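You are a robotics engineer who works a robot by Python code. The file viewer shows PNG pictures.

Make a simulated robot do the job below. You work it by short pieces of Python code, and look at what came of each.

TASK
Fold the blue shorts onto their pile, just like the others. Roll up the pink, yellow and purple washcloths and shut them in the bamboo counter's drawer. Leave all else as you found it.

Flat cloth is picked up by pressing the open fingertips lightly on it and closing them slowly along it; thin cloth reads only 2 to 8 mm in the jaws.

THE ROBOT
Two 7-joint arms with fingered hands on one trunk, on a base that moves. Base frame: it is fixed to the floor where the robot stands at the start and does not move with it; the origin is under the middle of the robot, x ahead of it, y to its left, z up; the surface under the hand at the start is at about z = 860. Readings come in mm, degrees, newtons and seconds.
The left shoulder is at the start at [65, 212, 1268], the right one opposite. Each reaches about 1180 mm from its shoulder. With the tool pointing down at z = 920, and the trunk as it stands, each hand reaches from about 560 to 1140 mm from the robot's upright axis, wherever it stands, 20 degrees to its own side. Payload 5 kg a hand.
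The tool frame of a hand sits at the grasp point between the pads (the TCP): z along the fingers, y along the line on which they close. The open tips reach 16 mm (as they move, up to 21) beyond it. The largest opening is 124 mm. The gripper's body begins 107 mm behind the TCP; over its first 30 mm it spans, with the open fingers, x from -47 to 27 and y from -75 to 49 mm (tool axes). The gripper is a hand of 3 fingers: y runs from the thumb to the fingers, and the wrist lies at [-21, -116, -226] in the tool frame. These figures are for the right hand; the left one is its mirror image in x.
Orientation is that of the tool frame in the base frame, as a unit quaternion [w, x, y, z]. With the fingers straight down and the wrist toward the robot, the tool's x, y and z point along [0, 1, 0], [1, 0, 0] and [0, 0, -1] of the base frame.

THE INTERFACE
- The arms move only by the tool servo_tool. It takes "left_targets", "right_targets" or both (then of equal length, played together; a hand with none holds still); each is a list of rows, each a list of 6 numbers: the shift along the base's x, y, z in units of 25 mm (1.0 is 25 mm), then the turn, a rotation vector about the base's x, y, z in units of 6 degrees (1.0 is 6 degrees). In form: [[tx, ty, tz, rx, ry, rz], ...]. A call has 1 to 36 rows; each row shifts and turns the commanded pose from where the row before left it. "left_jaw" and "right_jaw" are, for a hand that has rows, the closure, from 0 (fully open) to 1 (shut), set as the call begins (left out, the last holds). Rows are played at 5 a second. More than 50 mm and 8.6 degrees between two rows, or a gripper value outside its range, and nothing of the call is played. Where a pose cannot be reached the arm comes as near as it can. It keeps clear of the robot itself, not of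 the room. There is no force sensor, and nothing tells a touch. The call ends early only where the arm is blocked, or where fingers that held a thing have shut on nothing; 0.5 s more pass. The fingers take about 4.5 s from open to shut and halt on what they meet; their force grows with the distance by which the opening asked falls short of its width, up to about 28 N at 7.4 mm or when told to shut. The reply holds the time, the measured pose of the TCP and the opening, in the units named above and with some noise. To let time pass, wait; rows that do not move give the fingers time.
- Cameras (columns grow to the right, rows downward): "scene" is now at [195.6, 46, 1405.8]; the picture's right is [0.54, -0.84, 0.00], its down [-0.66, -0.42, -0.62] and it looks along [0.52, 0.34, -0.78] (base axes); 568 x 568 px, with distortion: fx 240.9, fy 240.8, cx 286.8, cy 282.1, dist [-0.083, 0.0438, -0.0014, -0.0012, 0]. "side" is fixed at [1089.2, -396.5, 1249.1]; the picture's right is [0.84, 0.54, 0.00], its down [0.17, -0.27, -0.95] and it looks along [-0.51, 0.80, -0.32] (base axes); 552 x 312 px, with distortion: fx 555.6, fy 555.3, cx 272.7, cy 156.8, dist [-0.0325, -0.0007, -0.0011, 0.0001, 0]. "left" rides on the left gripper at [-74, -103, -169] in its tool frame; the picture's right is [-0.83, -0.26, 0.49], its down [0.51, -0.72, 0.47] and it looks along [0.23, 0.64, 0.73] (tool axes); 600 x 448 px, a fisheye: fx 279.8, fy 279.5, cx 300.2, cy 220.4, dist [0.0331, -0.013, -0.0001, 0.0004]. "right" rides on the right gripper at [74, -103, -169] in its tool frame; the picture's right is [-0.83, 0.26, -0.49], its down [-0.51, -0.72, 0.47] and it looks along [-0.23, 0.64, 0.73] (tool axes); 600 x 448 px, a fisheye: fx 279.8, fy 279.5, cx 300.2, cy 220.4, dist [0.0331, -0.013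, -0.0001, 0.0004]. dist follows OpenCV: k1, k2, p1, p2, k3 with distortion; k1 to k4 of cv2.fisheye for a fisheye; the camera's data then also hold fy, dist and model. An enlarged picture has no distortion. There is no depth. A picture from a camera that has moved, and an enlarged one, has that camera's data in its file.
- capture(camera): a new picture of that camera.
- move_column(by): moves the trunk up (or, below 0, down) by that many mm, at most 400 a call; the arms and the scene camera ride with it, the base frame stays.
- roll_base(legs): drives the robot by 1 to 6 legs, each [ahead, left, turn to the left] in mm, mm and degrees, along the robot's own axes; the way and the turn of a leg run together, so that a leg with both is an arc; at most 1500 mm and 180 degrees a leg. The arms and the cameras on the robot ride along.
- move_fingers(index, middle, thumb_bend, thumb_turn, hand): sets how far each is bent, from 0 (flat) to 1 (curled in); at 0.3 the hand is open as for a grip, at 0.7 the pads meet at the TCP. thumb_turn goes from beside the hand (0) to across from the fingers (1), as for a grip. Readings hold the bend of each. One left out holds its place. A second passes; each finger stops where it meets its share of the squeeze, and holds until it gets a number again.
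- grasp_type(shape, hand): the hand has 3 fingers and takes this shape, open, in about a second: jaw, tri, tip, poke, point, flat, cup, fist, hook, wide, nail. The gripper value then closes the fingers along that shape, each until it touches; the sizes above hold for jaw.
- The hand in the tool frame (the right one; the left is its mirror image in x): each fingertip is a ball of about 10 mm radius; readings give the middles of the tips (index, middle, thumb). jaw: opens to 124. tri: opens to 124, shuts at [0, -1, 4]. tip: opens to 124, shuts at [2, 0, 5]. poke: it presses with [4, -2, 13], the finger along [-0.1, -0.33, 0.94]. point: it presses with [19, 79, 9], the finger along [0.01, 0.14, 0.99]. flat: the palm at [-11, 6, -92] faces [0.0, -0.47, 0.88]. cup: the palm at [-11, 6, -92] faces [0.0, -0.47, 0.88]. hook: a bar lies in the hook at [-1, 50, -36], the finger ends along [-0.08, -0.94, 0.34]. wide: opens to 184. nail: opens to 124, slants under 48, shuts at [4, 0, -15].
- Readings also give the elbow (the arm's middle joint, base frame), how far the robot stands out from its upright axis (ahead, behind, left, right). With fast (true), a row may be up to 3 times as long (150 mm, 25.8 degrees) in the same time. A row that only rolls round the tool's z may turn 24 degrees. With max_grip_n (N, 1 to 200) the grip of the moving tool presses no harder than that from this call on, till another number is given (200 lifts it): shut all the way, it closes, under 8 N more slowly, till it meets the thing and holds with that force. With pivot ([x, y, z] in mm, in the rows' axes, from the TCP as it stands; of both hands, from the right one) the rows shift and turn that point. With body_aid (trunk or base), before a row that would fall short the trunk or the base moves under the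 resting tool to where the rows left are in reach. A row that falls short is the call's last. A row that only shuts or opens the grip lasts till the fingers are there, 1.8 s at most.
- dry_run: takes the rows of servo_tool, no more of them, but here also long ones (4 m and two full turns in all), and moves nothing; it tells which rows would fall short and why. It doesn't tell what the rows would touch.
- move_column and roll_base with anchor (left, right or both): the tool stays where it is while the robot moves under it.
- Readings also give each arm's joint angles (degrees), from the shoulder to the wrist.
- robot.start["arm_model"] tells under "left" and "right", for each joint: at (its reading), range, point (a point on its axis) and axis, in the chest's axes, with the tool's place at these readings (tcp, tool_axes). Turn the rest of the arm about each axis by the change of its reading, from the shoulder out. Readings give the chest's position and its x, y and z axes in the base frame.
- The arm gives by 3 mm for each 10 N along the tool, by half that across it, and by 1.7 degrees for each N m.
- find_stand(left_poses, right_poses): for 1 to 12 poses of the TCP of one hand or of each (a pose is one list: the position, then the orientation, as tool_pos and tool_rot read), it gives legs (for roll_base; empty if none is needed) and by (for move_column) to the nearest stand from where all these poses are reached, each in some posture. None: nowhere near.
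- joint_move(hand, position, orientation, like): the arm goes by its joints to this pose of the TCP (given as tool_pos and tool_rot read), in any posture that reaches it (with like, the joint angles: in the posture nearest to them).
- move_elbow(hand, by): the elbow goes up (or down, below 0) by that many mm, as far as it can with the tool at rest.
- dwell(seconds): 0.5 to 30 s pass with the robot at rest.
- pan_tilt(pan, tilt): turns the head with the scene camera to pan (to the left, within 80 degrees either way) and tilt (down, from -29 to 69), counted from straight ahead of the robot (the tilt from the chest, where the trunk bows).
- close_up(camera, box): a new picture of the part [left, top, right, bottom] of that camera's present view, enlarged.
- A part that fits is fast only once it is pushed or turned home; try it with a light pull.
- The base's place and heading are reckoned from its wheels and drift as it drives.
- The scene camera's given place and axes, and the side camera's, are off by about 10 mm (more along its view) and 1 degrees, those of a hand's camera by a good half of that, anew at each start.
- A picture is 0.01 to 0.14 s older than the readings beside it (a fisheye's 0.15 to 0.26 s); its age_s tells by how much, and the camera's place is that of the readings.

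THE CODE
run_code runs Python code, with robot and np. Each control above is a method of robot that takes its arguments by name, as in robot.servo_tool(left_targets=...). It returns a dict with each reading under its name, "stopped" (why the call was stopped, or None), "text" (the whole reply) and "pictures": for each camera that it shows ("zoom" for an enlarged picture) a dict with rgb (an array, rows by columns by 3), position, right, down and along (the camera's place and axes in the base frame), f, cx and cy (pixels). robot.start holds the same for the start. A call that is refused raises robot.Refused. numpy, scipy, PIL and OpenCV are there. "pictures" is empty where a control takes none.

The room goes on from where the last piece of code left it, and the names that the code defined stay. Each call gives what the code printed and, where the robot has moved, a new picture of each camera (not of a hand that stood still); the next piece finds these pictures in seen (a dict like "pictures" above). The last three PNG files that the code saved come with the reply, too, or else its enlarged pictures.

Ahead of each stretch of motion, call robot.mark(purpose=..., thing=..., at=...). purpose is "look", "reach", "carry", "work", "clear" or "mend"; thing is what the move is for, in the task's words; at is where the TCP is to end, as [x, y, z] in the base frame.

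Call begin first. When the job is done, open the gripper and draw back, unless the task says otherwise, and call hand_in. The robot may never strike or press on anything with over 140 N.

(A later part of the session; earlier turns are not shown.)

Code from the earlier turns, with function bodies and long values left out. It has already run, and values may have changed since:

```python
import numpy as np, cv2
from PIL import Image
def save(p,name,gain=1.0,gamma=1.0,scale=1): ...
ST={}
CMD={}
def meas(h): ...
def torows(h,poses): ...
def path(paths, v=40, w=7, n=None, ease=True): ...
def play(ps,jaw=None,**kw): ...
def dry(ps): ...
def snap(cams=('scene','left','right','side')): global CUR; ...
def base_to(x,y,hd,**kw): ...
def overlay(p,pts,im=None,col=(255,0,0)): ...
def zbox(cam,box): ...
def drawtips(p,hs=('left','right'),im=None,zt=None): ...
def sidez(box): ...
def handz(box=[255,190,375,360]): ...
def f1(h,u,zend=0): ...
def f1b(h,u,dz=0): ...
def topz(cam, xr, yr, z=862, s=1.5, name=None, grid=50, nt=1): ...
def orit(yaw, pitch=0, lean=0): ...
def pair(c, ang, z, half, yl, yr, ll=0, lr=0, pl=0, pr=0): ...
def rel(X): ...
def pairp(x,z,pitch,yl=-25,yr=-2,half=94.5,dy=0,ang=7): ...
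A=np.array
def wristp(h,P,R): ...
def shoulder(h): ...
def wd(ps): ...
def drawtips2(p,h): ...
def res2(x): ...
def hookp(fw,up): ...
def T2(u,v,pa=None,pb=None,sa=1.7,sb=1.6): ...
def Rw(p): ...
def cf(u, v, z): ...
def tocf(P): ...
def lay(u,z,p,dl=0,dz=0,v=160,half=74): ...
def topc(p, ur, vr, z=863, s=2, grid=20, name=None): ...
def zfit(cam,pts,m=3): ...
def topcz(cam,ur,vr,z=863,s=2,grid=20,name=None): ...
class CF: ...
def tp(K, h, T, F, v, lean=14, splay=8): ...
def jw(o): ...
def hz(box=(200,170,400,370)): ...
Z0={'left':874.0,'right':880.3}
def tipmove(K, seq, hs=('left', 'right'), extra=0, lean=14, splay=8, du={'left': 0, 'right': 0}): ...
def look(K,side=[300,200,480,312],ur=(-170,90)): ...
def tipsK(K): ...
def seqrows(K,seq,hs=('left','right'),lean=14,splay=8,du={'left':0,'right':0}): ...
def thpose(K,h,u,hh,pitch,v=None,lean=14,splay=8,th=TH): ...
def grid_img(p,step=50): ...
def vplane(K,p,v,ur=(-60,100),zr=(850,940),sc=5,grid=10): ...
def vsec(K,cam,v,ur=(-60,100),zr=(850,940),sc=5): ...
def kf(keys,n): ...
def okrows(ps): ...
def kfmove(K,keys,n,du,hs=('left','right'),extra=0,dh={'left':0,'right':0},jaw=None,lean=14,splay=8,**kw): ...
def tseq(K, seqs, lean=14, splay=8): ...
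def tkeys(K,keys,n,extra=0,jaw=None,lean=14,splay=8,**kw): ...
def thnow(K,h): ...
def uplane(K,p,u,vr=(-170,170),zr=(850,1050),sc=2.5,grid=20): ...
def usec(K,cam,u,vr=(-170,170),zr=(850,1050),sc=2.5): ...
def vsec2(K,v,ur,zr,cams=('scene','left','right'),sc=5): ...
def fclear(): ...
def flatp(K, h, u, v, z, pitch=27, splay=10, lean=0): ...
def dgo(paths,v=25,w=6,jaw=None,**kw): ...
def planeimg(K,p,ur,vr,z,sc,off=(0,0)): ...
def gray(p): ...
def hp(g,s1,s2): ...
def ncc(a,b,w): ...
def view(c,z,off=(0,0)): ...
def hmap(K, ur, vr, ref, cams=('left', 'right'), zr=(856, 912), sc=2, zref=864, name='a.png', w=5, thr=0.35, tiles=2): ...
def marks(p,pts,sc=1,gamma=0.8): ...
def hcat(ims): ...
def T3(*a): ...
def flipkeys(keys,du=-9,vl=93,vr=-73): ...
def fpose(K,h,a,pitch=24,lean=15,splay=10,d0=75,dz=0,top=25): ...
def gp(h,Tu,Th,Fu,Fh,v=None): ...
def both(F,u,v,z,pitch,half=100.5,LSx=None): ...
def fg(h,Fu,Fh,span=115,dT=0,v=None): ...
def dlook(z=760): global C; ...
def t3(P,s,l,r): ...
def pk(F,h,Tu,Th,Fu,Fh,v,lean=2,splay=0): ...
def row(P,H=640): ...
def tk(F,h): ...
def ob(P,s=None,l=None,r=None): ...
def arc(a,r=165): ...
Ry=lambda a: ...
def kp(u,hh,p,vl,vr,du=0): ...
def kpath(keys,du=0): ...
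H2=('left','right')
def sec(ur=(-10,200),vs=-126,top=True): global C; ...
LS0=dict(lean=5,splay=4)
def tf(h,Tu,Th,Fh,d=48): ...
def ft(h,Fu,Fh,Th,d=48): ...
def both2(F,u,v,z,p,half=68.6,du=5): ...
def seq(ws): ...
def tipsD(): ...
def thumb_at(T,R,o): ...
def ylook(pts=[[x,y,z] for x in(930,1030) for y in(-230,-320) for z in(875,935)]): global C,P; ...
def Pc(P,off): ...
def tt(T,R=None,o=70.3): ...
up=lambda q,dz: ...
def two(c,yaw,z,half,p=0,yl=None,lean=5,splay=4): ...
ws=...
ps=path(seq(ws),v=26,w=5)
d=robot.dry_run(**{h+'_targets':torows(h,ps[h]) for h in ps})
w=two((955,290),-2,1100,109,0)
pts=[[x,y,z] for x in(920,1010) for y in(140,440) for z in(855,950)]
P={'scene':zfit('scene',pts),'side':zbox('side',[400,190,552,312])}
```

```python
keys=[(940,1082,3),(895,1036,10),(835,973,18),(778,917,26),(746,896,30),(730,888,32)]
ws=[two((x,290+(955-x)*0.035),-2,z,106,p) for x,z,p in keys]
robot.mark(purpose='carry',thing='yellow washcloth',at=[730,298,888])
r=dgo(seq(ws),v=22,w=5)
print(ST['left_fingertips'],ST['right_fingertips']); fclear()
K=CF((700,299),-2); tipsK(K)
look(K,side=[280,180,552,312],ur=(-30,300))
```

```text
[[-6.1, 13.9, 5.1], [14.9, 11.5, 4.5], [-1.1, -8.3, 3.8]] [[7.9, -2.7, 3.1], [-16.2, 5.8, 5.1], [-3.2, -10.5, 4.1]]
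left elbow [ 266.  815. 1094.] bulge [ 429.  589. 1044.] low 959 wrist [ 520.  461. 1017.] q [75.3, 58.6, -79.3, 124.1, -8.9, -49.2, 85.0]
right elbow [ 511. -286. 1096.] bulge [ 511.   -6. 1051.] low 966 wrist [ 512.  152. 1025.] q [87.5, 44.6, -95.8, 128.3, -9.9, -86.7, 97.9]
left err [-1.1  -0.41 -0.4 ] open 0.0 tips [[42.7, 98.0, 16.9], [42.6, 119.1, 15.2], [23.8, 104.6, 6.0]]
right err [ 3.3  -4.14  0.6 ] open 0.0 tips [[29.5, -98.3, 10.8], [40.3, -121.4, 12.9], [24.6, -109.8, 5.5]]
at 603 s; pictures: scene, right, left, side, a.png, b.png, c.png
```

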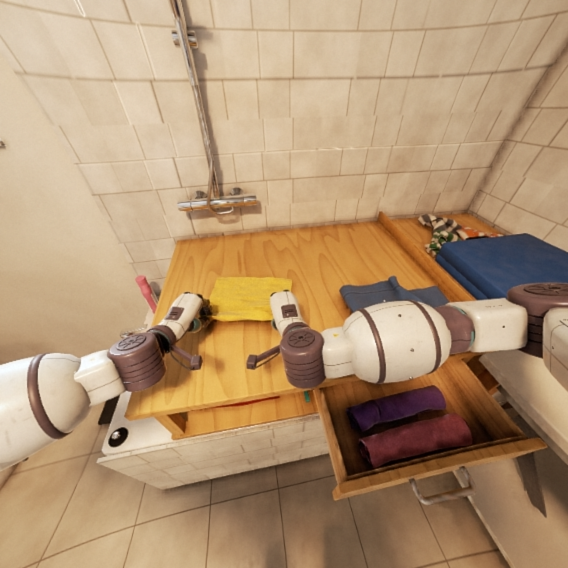

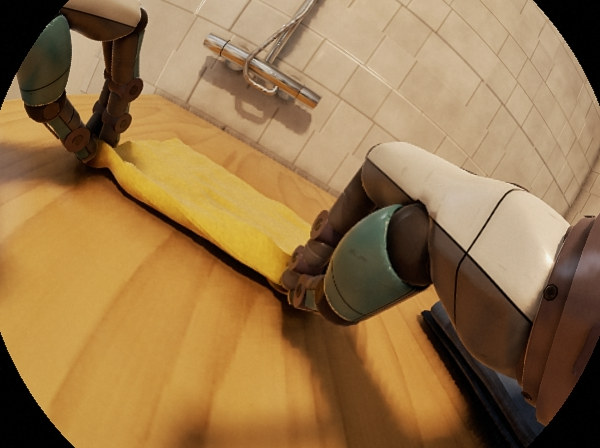

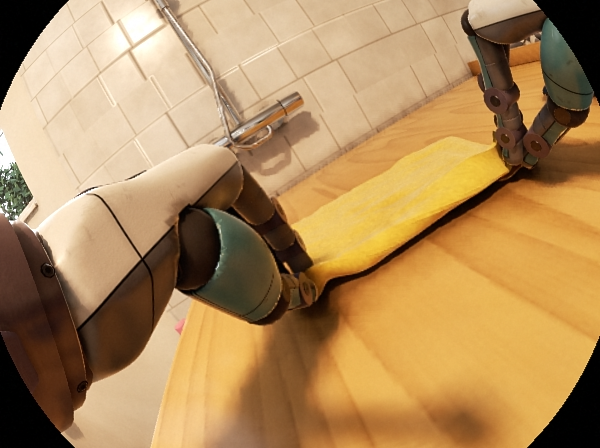

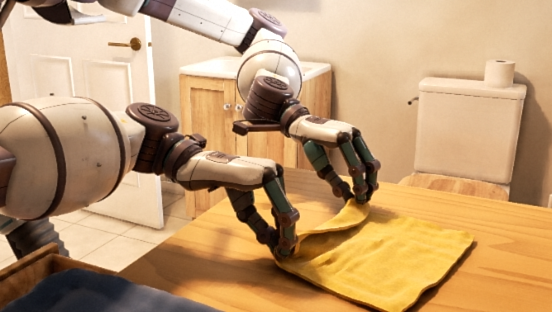

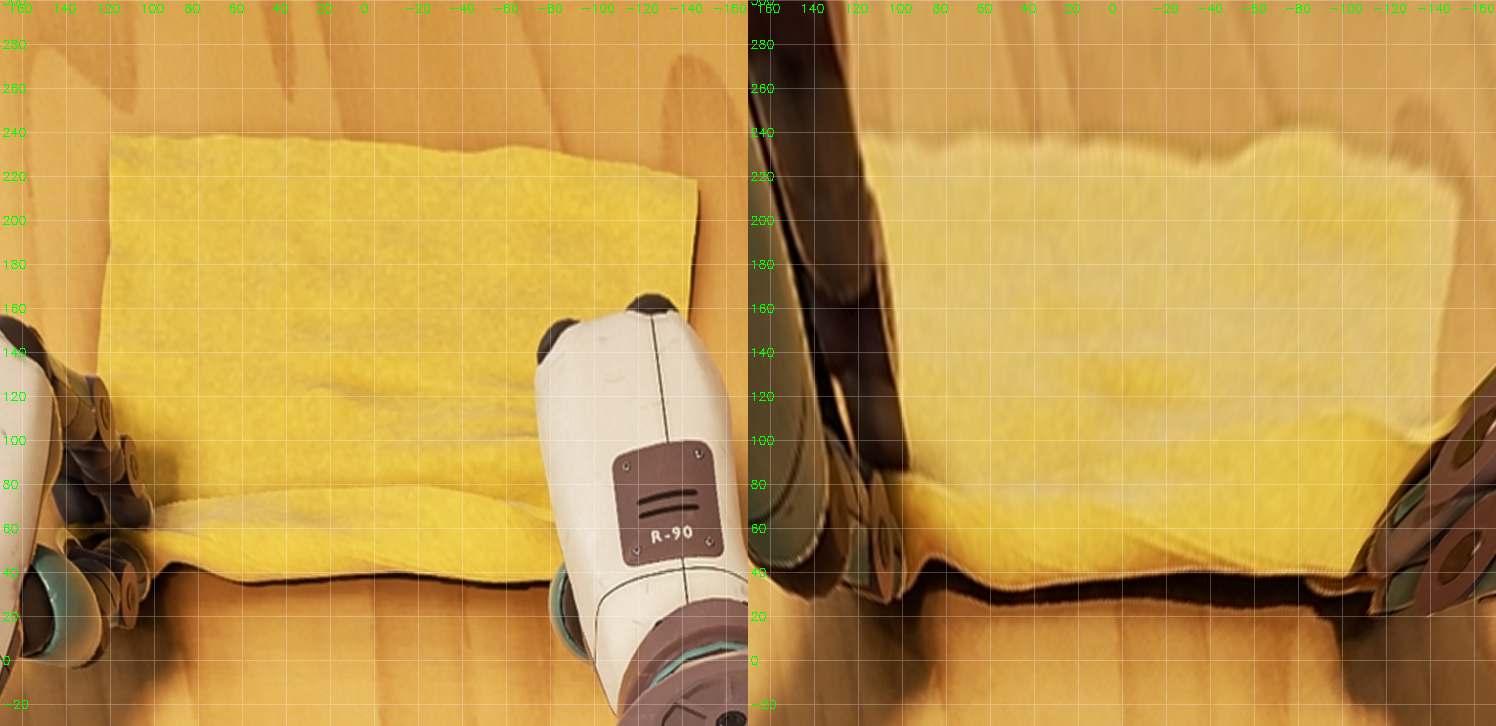

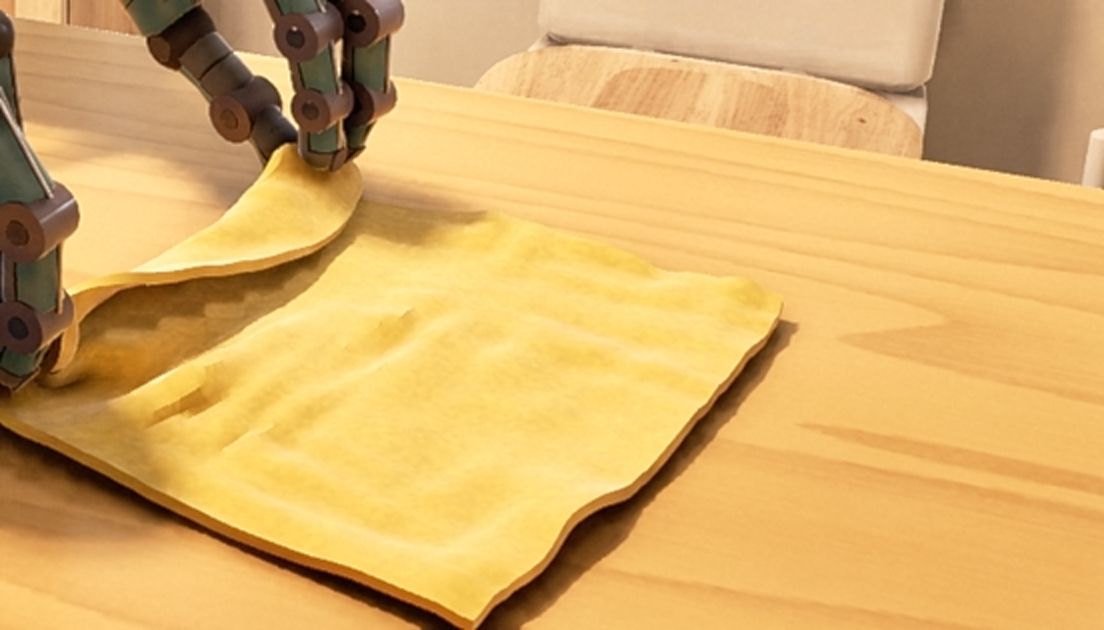

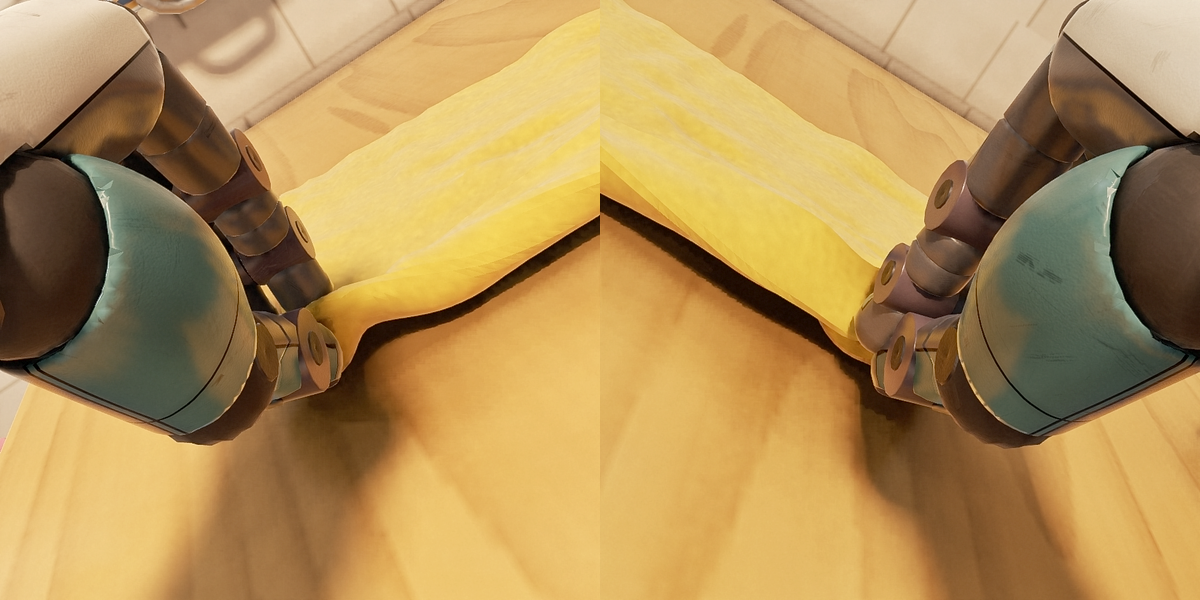

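```python
robot.mark(purpose='clear',thing='yellow washcloth',at=[730,298,930])
keys=[(728,892,32),(727,905,26),(733,935,10)]
ws=[two((x,298),-2,z,106,p) for x,z,p in keys]
ps=path(seq(ws[:1]),n=4,ease=False); c0=dict(CMD)
for h in H2: CMD[h]=ps[h][-1]
ps2=path(seq(ws[1:]),n=7); CMD.update(c0)
r=play({h:ps[h]+ps2[h] for h in H2},jaw={h:jw(44) for h in H2})
tipsK(K)
look(K,side=[240,180,512,312],ur=(-50,280))
```

```text
left err [-0.6   0.66 -0.6 ] open 42.9 tips [[64.8, 96.2, 62.2], [66.0, 119.8, 59.7], [0.6, 108.3, 50.2]]
right err [ 3.   -3.96  0.6 ] open 44.1 tips [[65.0, -95.3, 61.9], [66.8, -117.9, 61.1], [1.2, -107.9, 51.8]]
at 605 s; pictures: scene, right, left, side, a.png, b.png, c.png
```

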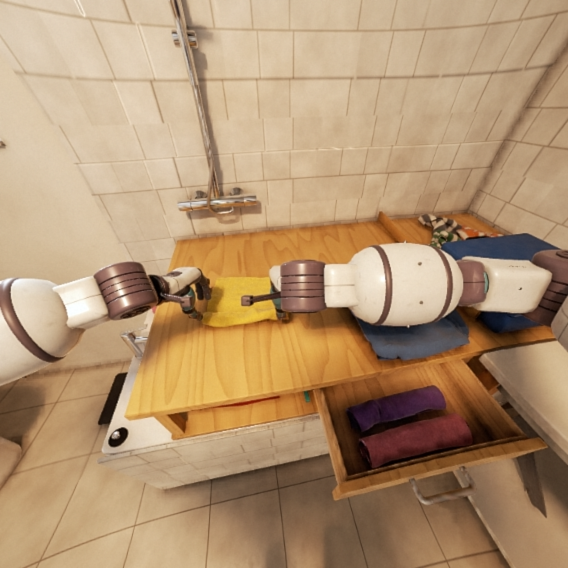

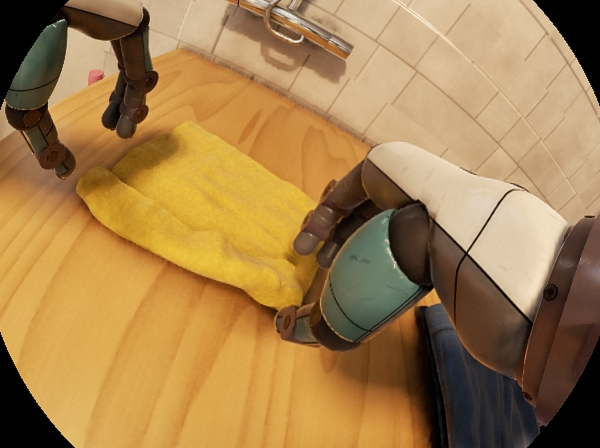

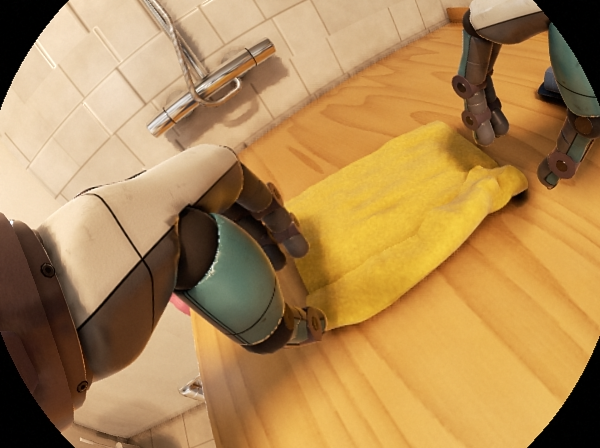

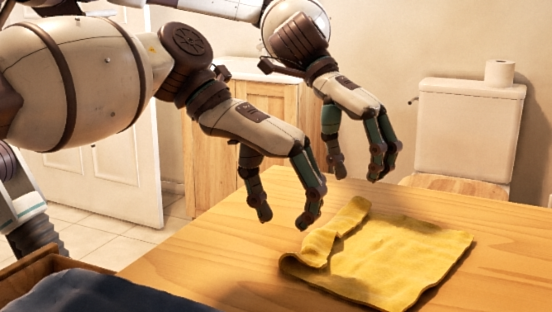

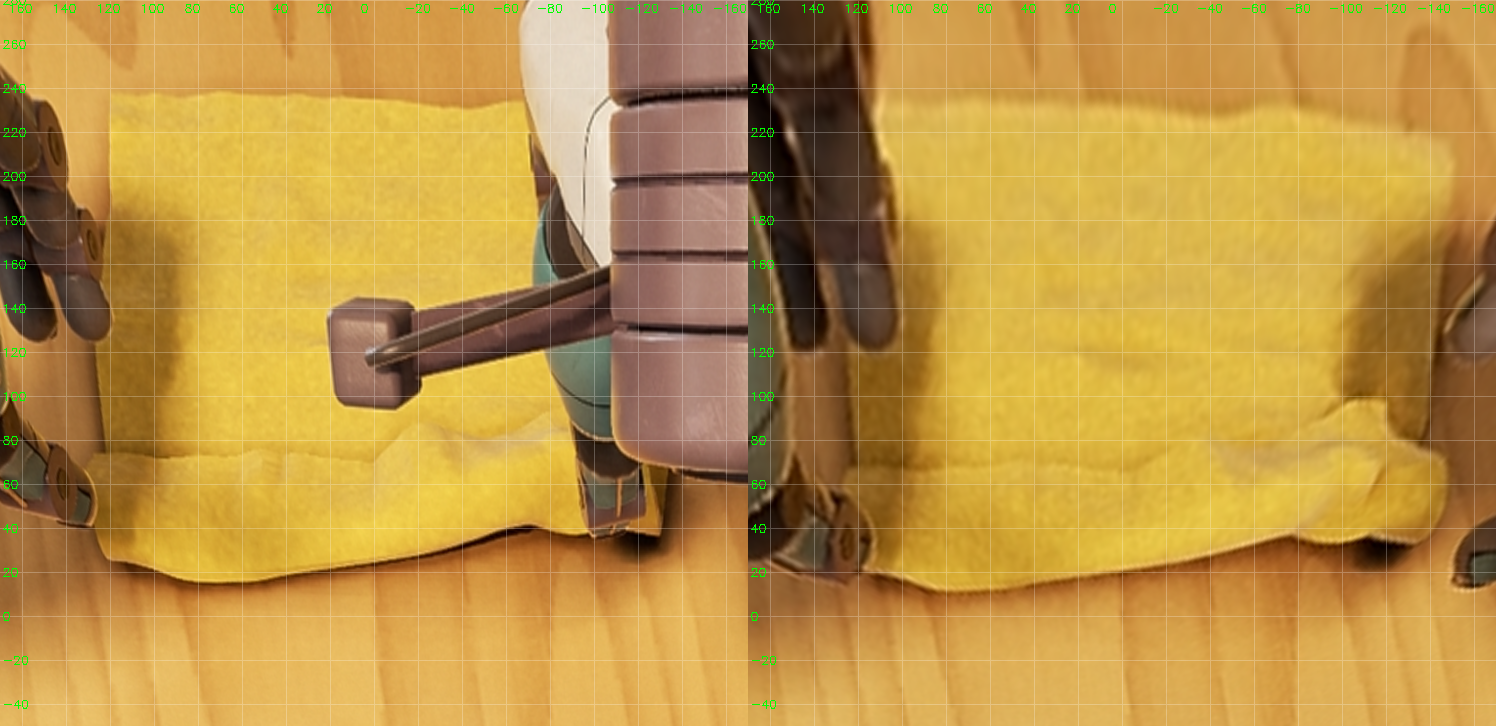

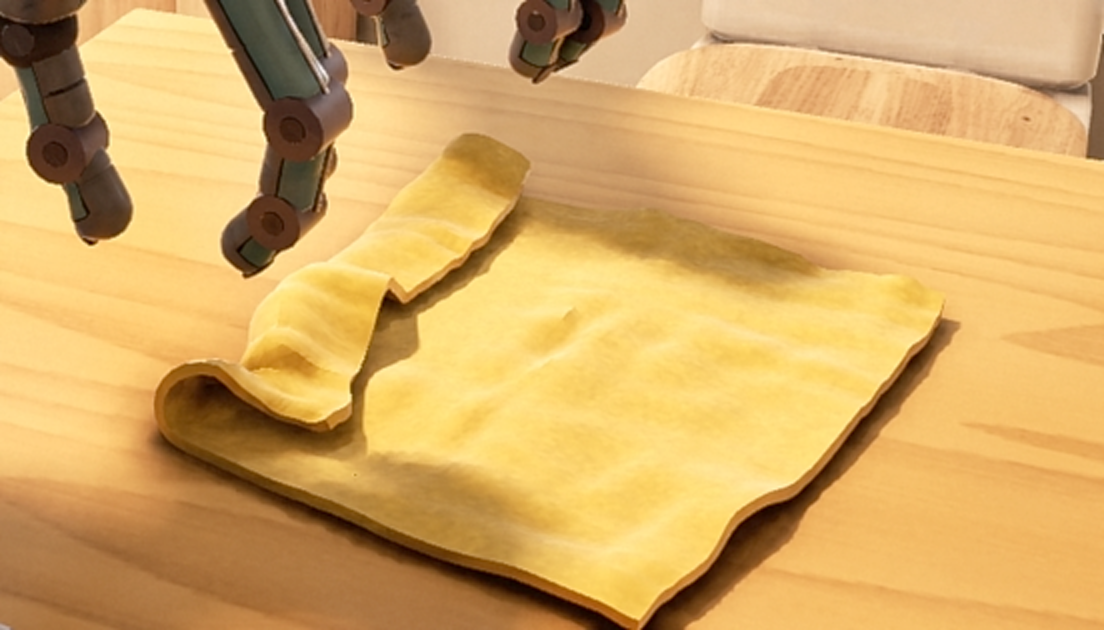

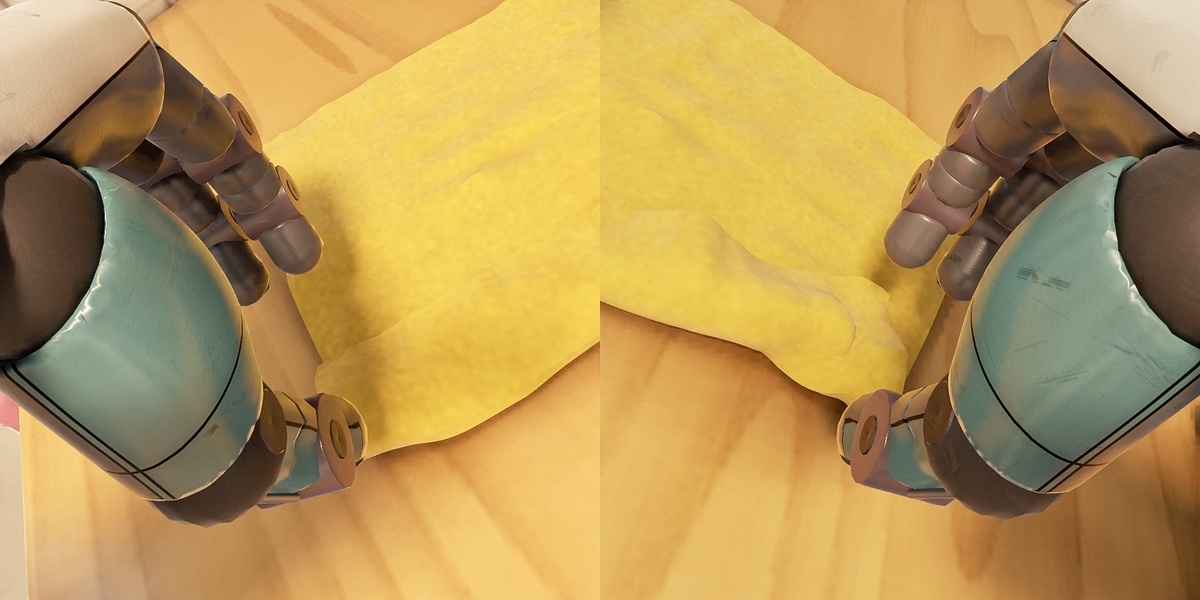

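```python
LS=dict(lean=6,splay=4); VG={'left':76,'right':-80}
S={'left':0,'right':16}
robot.mark(purpose='work',thing='yellow washcloth',at=[float(x) for x in K.p(-40,0,Z0['left']+34)])
keys=[(104,32,44),(96,3,28),(66,2,27),(36,7,30),(8,14,34),(-18,25,40)]
ps={h:[ft(h,u+S[h]*(1 if i<4 else 0.6),a,b,d=66) for i,(u,a,b) in enumerate(keys)] for h in H2}
r=dgo(ps,v=13,w=5)
tipsK(K); fclear()
look(K,side=[200,180,512,312],ur=(-80,260))
```

```text
left err [-0.2  -0.06 -0.66] open 42.9 tips [[-18.3, 65.7, 24.9], [-18.3, 89.2, 21.8], [-82.1, 77.8, 38.8]]
right err [ 3.18 -4.7  -0.46] open 44.1 tips [[-9.3, -74.4, 24.2], [-8.1, -97.0, 22.2], [-72.0, -87.0, 39.8]]
left elbow [ 350.  800. 1178.] bulge [ 507.  564. 1161.] low 1076 wrist [ 596.  432. 1152.] q [98.2, 53.5, -85.5, 121.6, 59.7, -69.2, 61.3]
right elbow [ 541. -274. 1149.] bulge [ 577.    7. 1155.] low 1070 wrist [ 597.  166. 1159.] q [96.0, 43.3, -83.3, 124.4, 51.4, -84.9, 88.6]
at 610 s; pictures: scene, right, left, side, a.png, b.png, c.png
```

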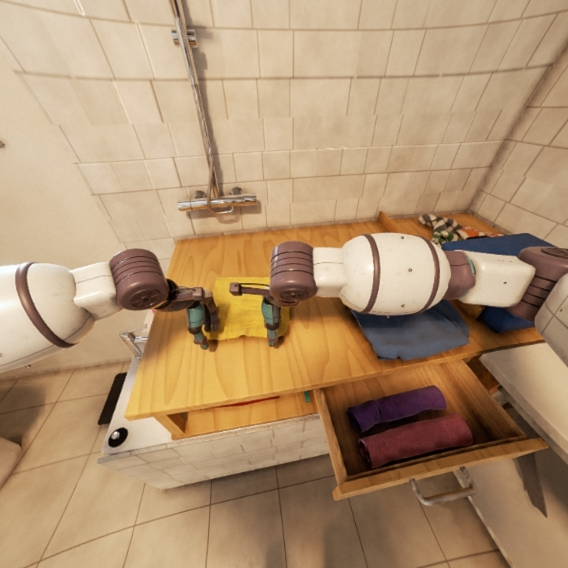

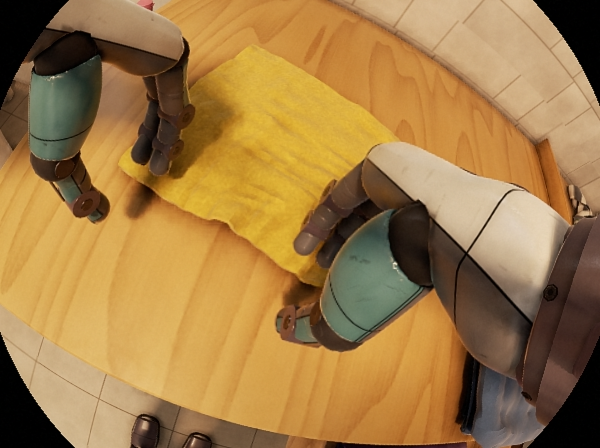

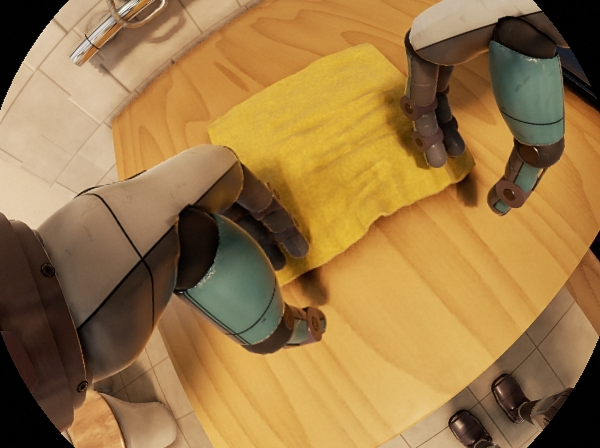

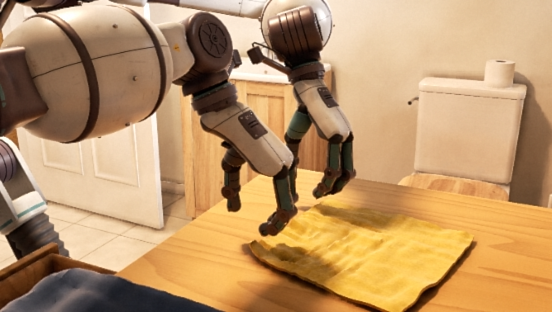

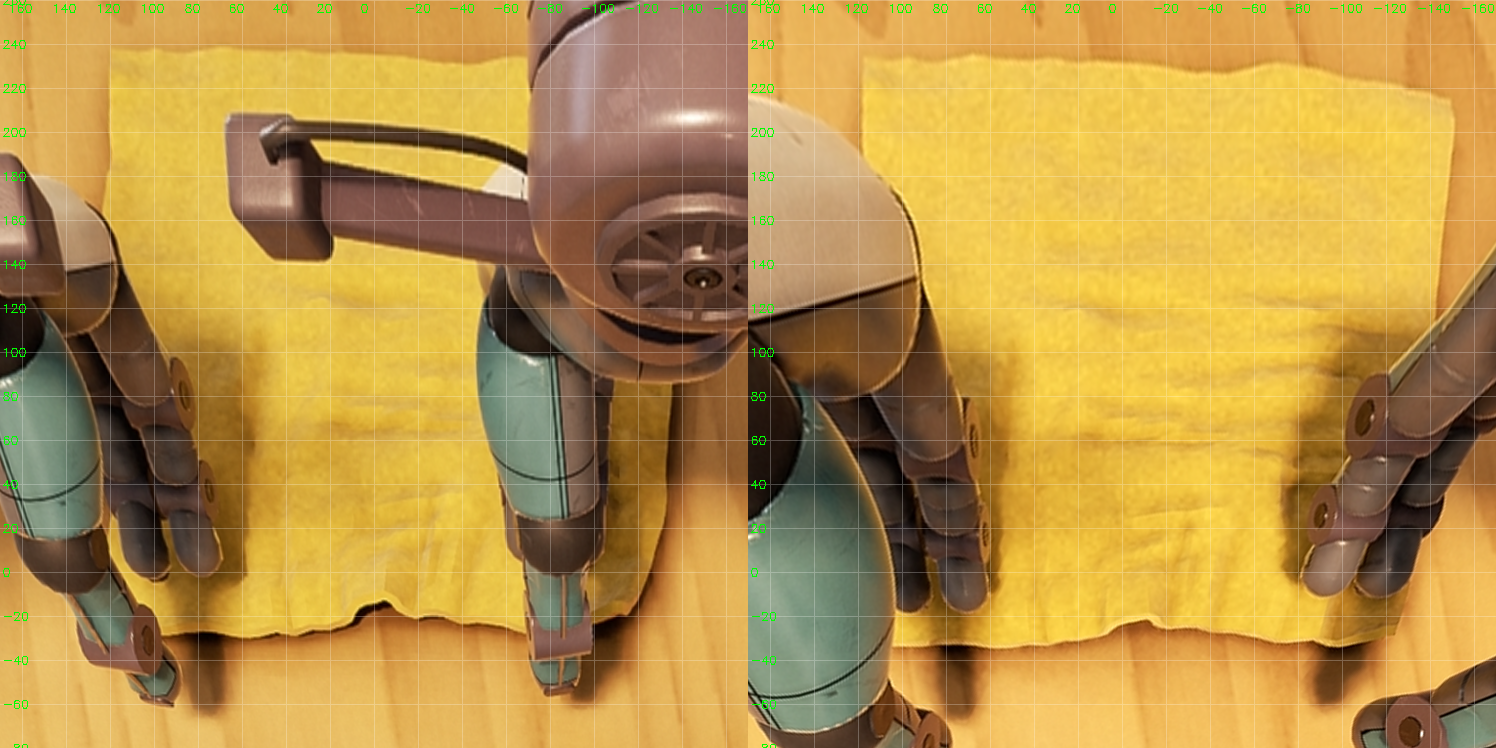

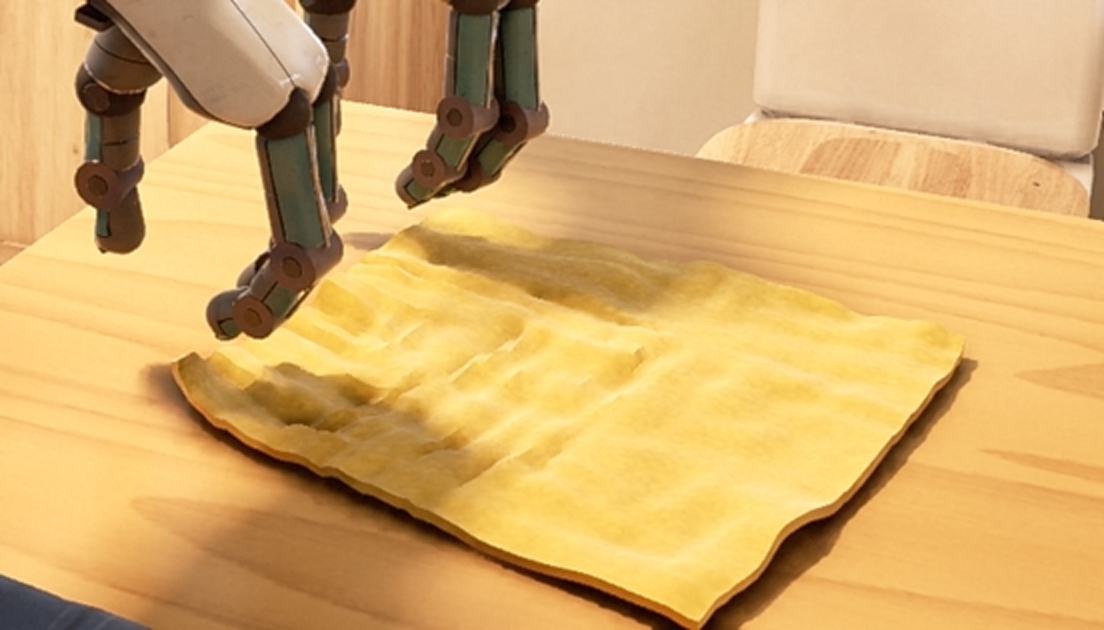

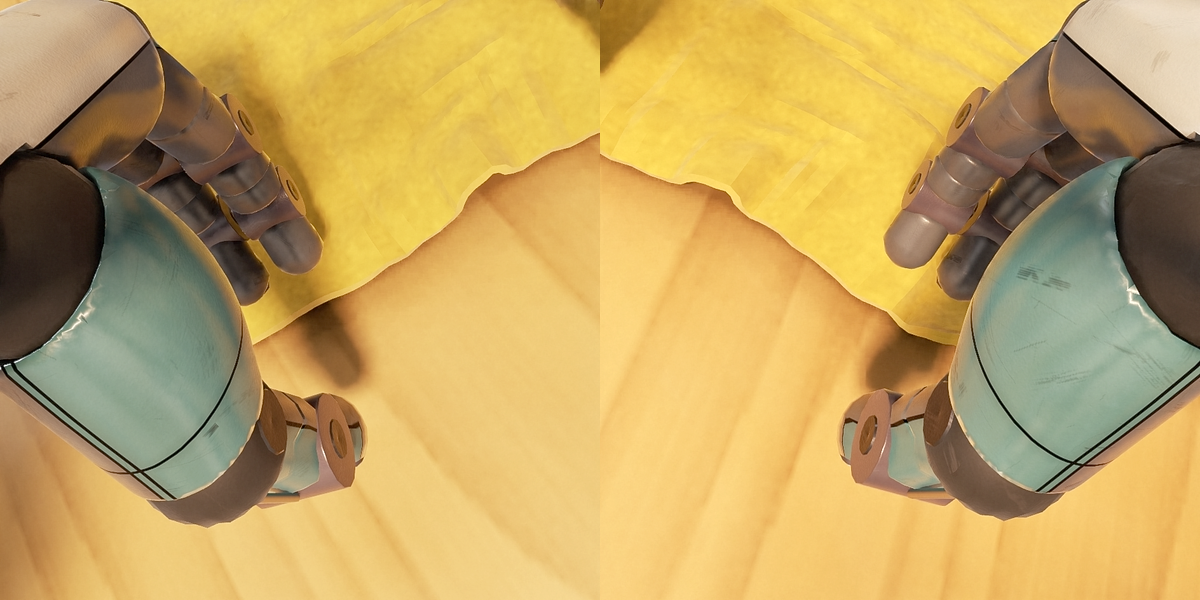

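```python
Image.fromarray(np.hstack([K.top(c,ur=(-70,110),vr=(-170,170),z=z,sc=2.3) for c,z in(('left',864),('right',870))])).save('a.png')
```

```text
at 610 s; pictures: a.png
```

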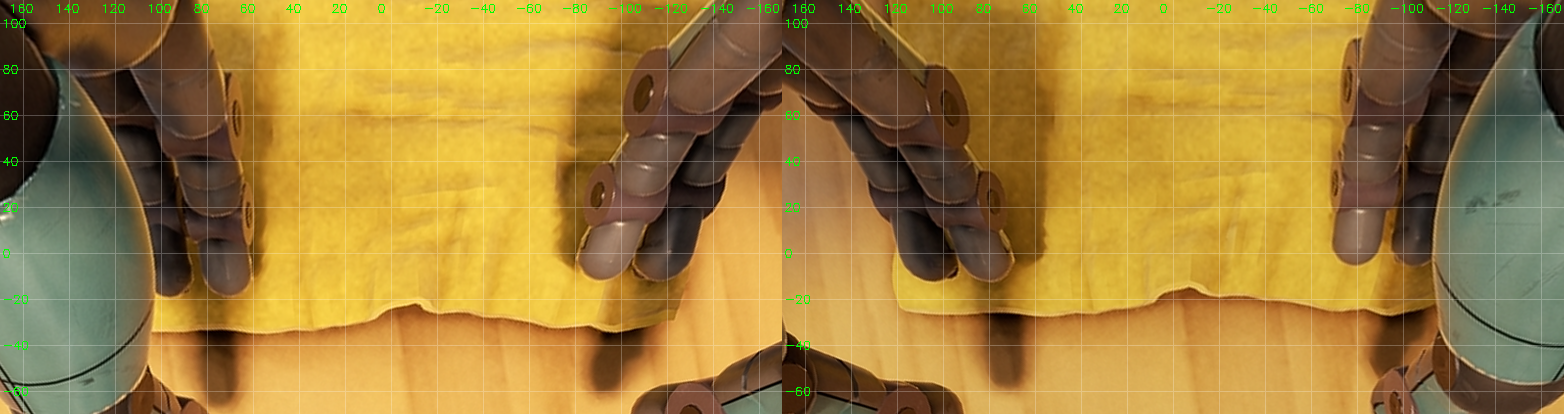

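```python
LS=dict(LS0); VG={'left':96,'right':-103}; UC={'left':15,'right':20}
robot.mark(purpose='reach',thing='yellow washcloth',at=[float(x) for x in K.p(17,0,Z0['left']+1)])
ps={h:[gp(h,UC[h]-55,38,UC[h]+10,32)[0],gp(h,UC[h]-33,16,UC[h]+33,16)[0],gp(h,UC[h]-33,-4,UC[h]+33,-3)[0]] for h in H2}
r=dgo(ps,v=13,w=5)
tipsK(K)
C=snap()
Image.fromarray(np.hstack([K.top(c,ur=(-70,110),vr=(-170,170),z=z,sc=2.3) for c,z in(('left',864),('right',870))])).save('a.png')
```

```text
left err [-0.49 -0.53  2.21] open 42.9 tips [[47.2, 85.0, -0.4], [46.9, 107.8, -2.9], [-18.0, 97.4, -2.2]]
right err [ 2.88 -4.31  2.11] open 44.1 tips [[51.9, -97.0, -1.9], [53.5, -119.6, -3.0], [-12.6, -110.5, -1.9]]
at 612 s; pictures: scene, right, left, side, a.png
```

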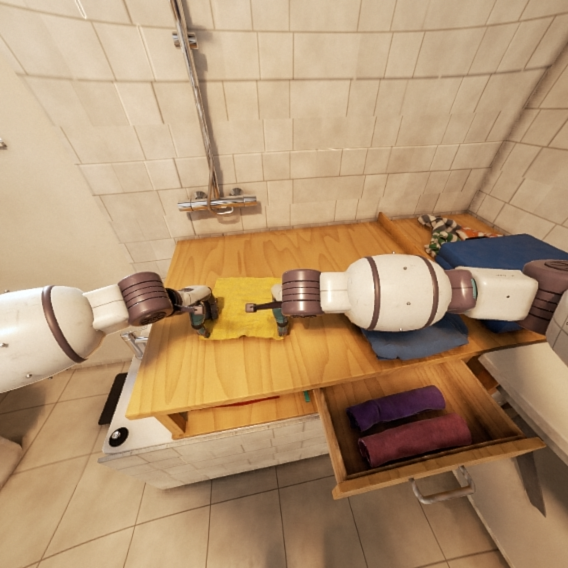

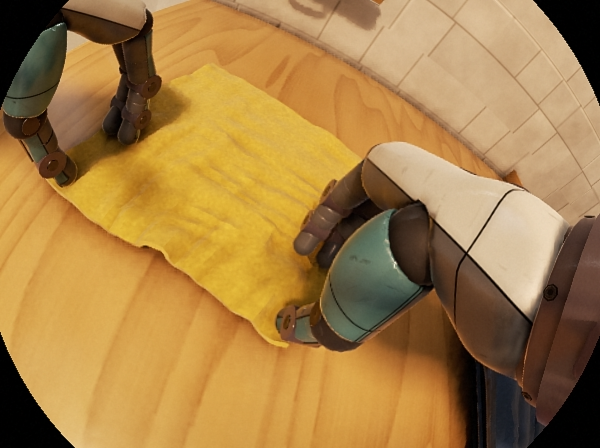

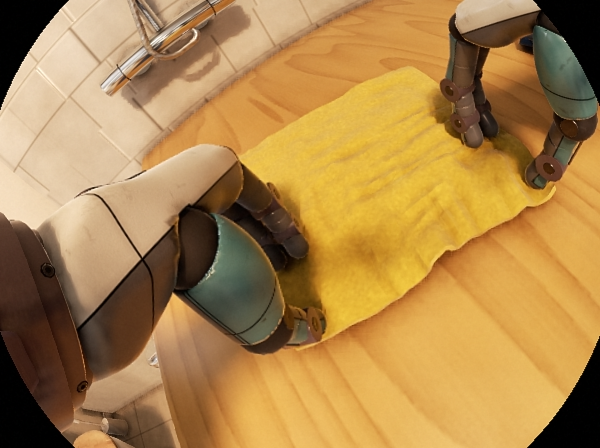

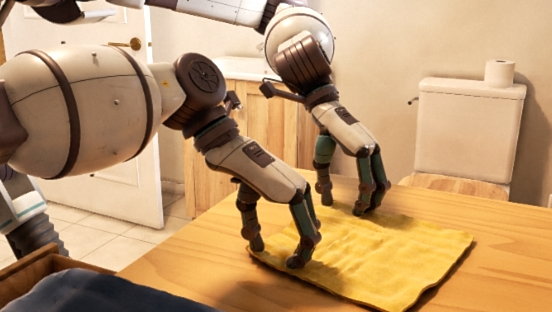

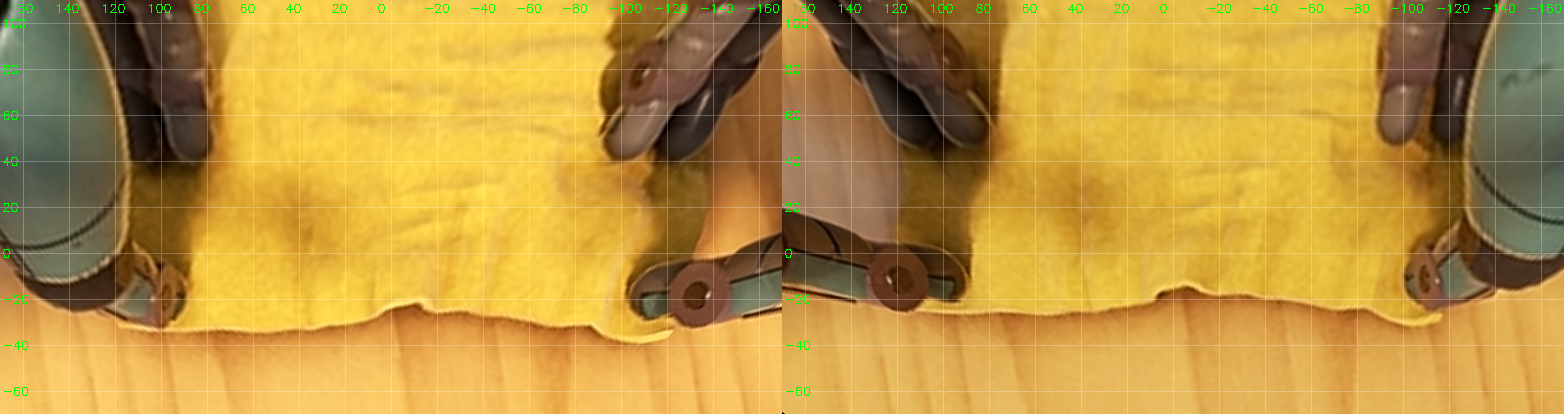

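```python
r=play({h:[CMD[h]]*11 for h in H2},jaw={h:1.0 for h in H2})
print(ST['left_fingertips'],ST['right_fingertips'])
def gap(h): 
    t=A(ST[h+'_fingertips']); return np.round(np.linalg.norm(t[:2]-t[2],axis=1),1)
print(gap('left'),gap('right'))
vl=K.inv(CMD['left'][0])[1]; vr=K.inv(CMD['right'][0])[1]
if min(gap('left').min(),gap('right').min())>18:
    robot.mark(purpose='work',thing='yellow washcloth',at=[float(x) for x in K.p(20,0,Z0['left']+70)])
    r=dgo(kpath([(16,25,0,vl,vr),(22,70,0,vl+0.5,vr-0.5)],du=2),v=18)
    print(gap('left'),gap('right'))
look(K,side=[200,130,480,312],ur=(-80,260))
```

```text
[[-9.0, 1.4, 3.7], [14.1, 3.0, 3.9], [1.1, -9.4, 4.5]] [[6.8, 6.4, 4.6], [-15.6, 10.9, 4.8], [0.3, -13.5, 3.3]]
[14.8 18. ] [21.  29.2]
at 616 s; pictures: scene, right, left, side, a.png, b.png, c.png
```

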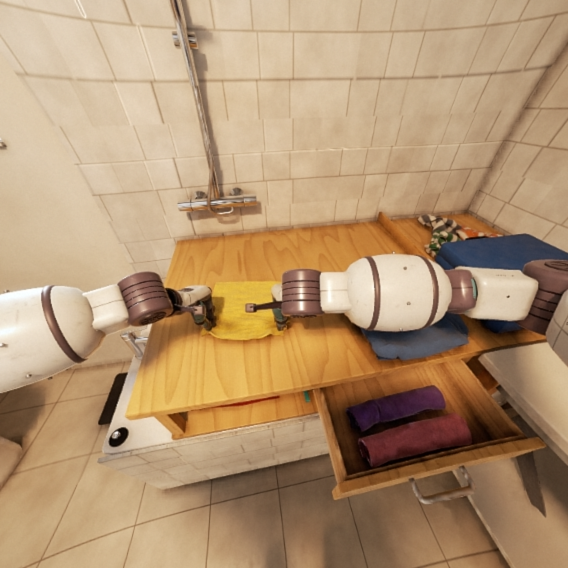

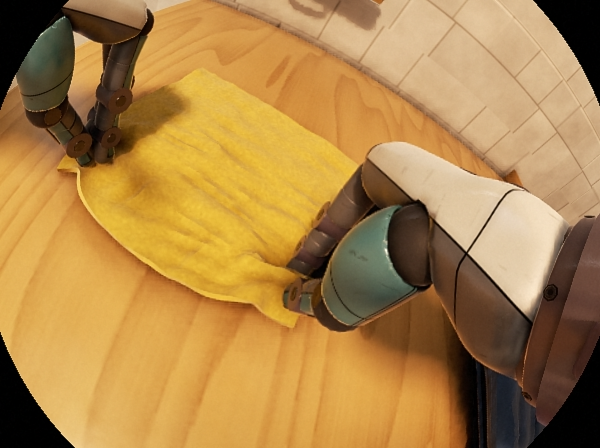

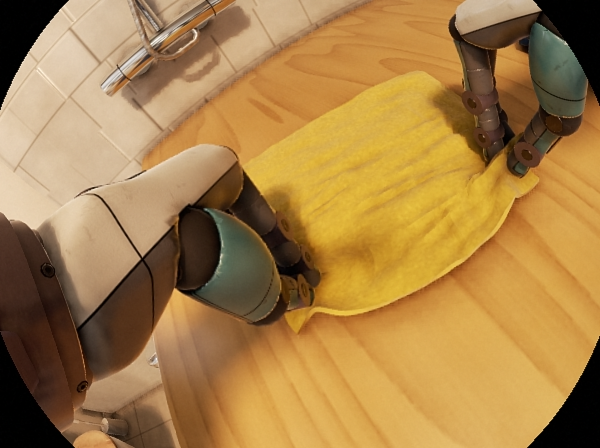

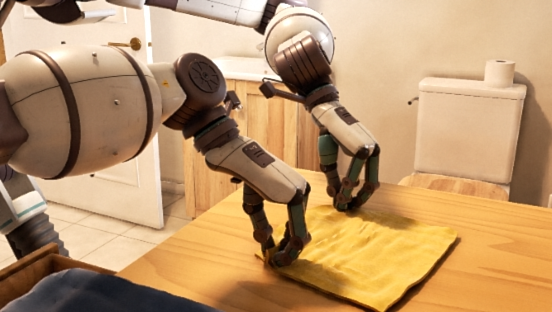

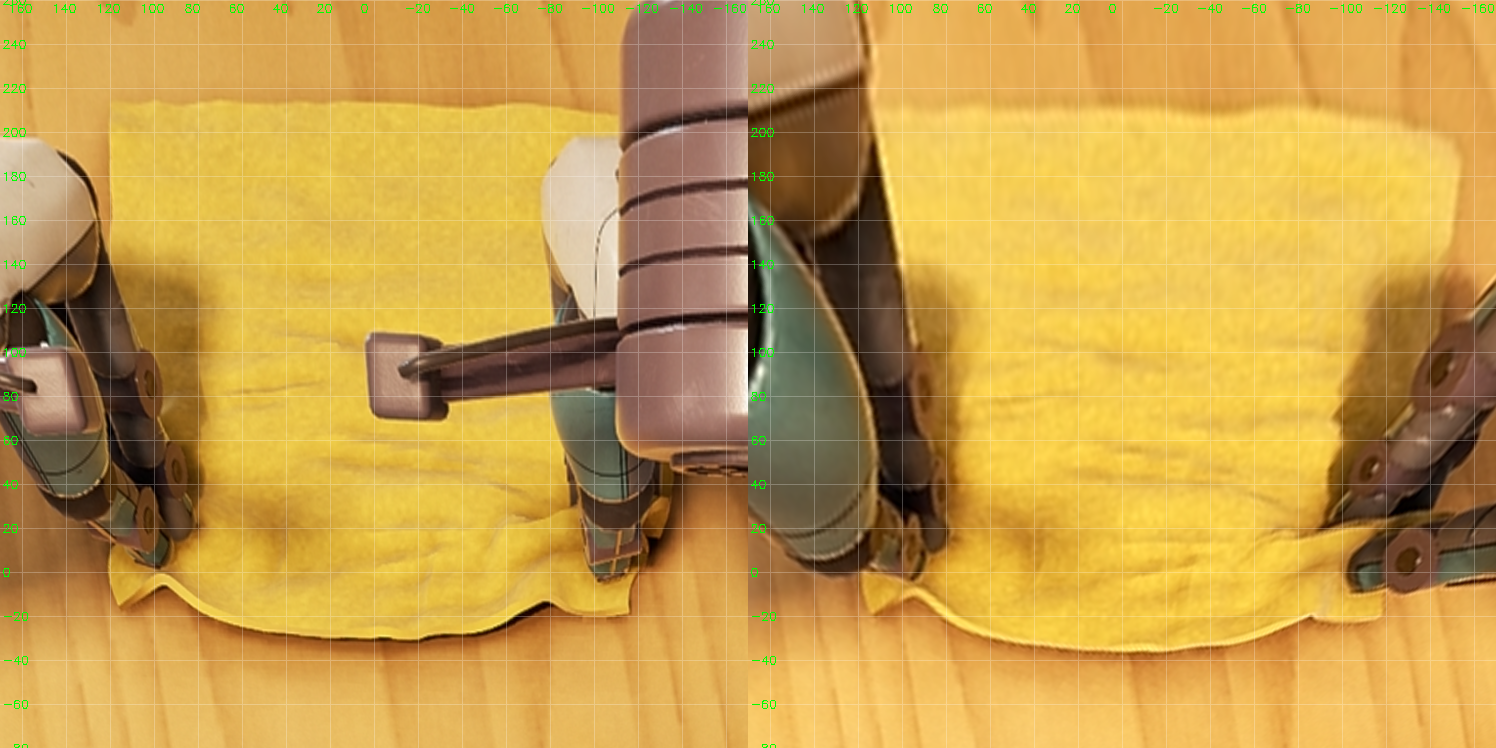

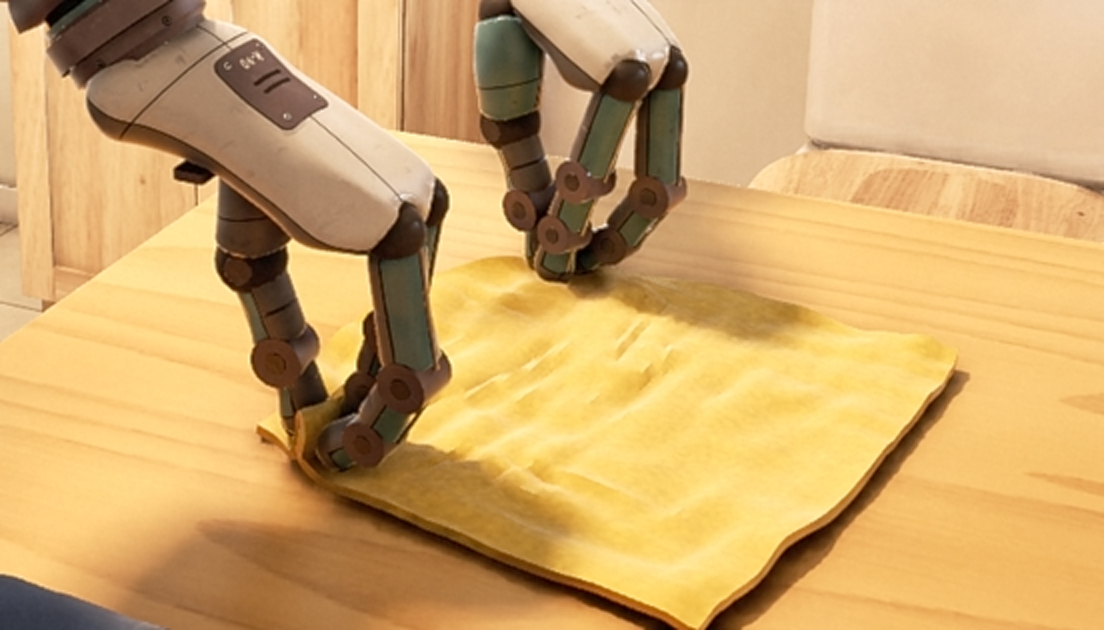

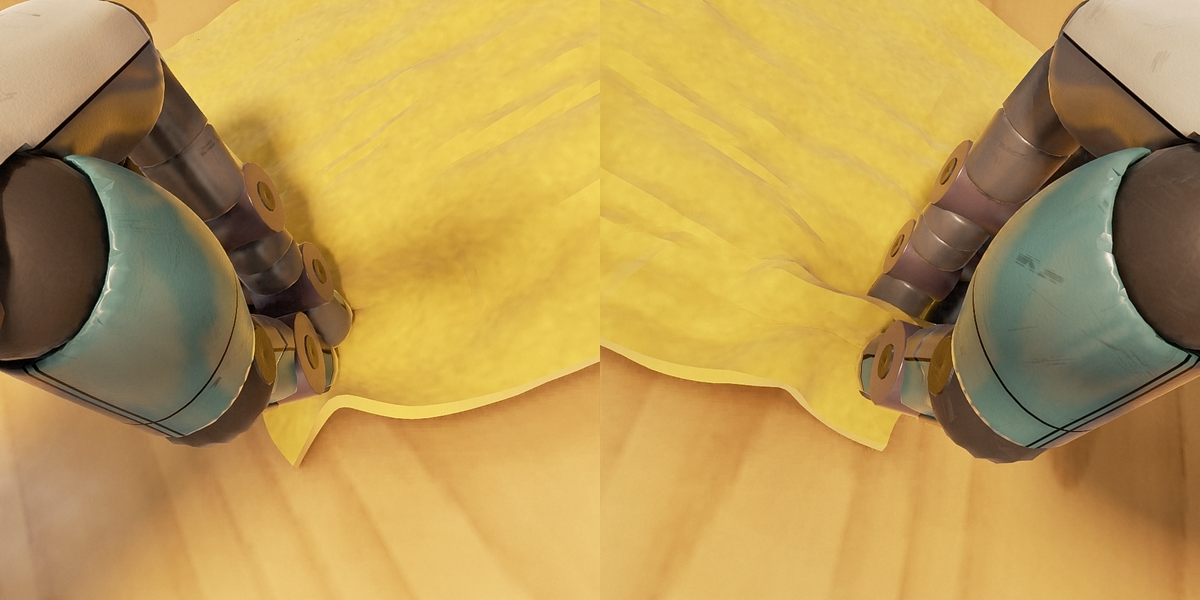

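```python
robot.mark(purpose='mend',thing='yellow washcloth',at=[float(x) for x in K.p(15,96,Z0['left']+18)])
ps=path({'left':[gp('left',-18,14,48,14)[0]]},n=3,ease=False); ps['left']+=[ps['left'][-1]]*4
r=play(ps,jaw={'left':jw(44)})
tipsK(K)
C=snap()
Image.fromarray(np.hstack([K.top(c,ur=(-60,80),vr=(20,160),z=z,sc=5) for c,z in(('left',864),('right',870))])).save('a.png')
save(zfit('side',[K.p(u,v,z) for u in(-40,70) for v in(60,130) for z in(860,900)]),'b.png',scale=2)
```

```text
left err [ 0.05 -0.03 -0.49] open 43.7 tips [[47.1, 85.5, 13.6], [47.8, 108.2, 11.1], [-17.2, 98.7, 13.5]]
right err [ 2.78 -4.11  1.81] open 0.4 tips [[26.8, -99.7, -1.4], [32.9, -121.7, -3.4], [7.4, -107.7, -1.0]]
at 618 s; pictures: scene, left, side, a.png, b.png
```

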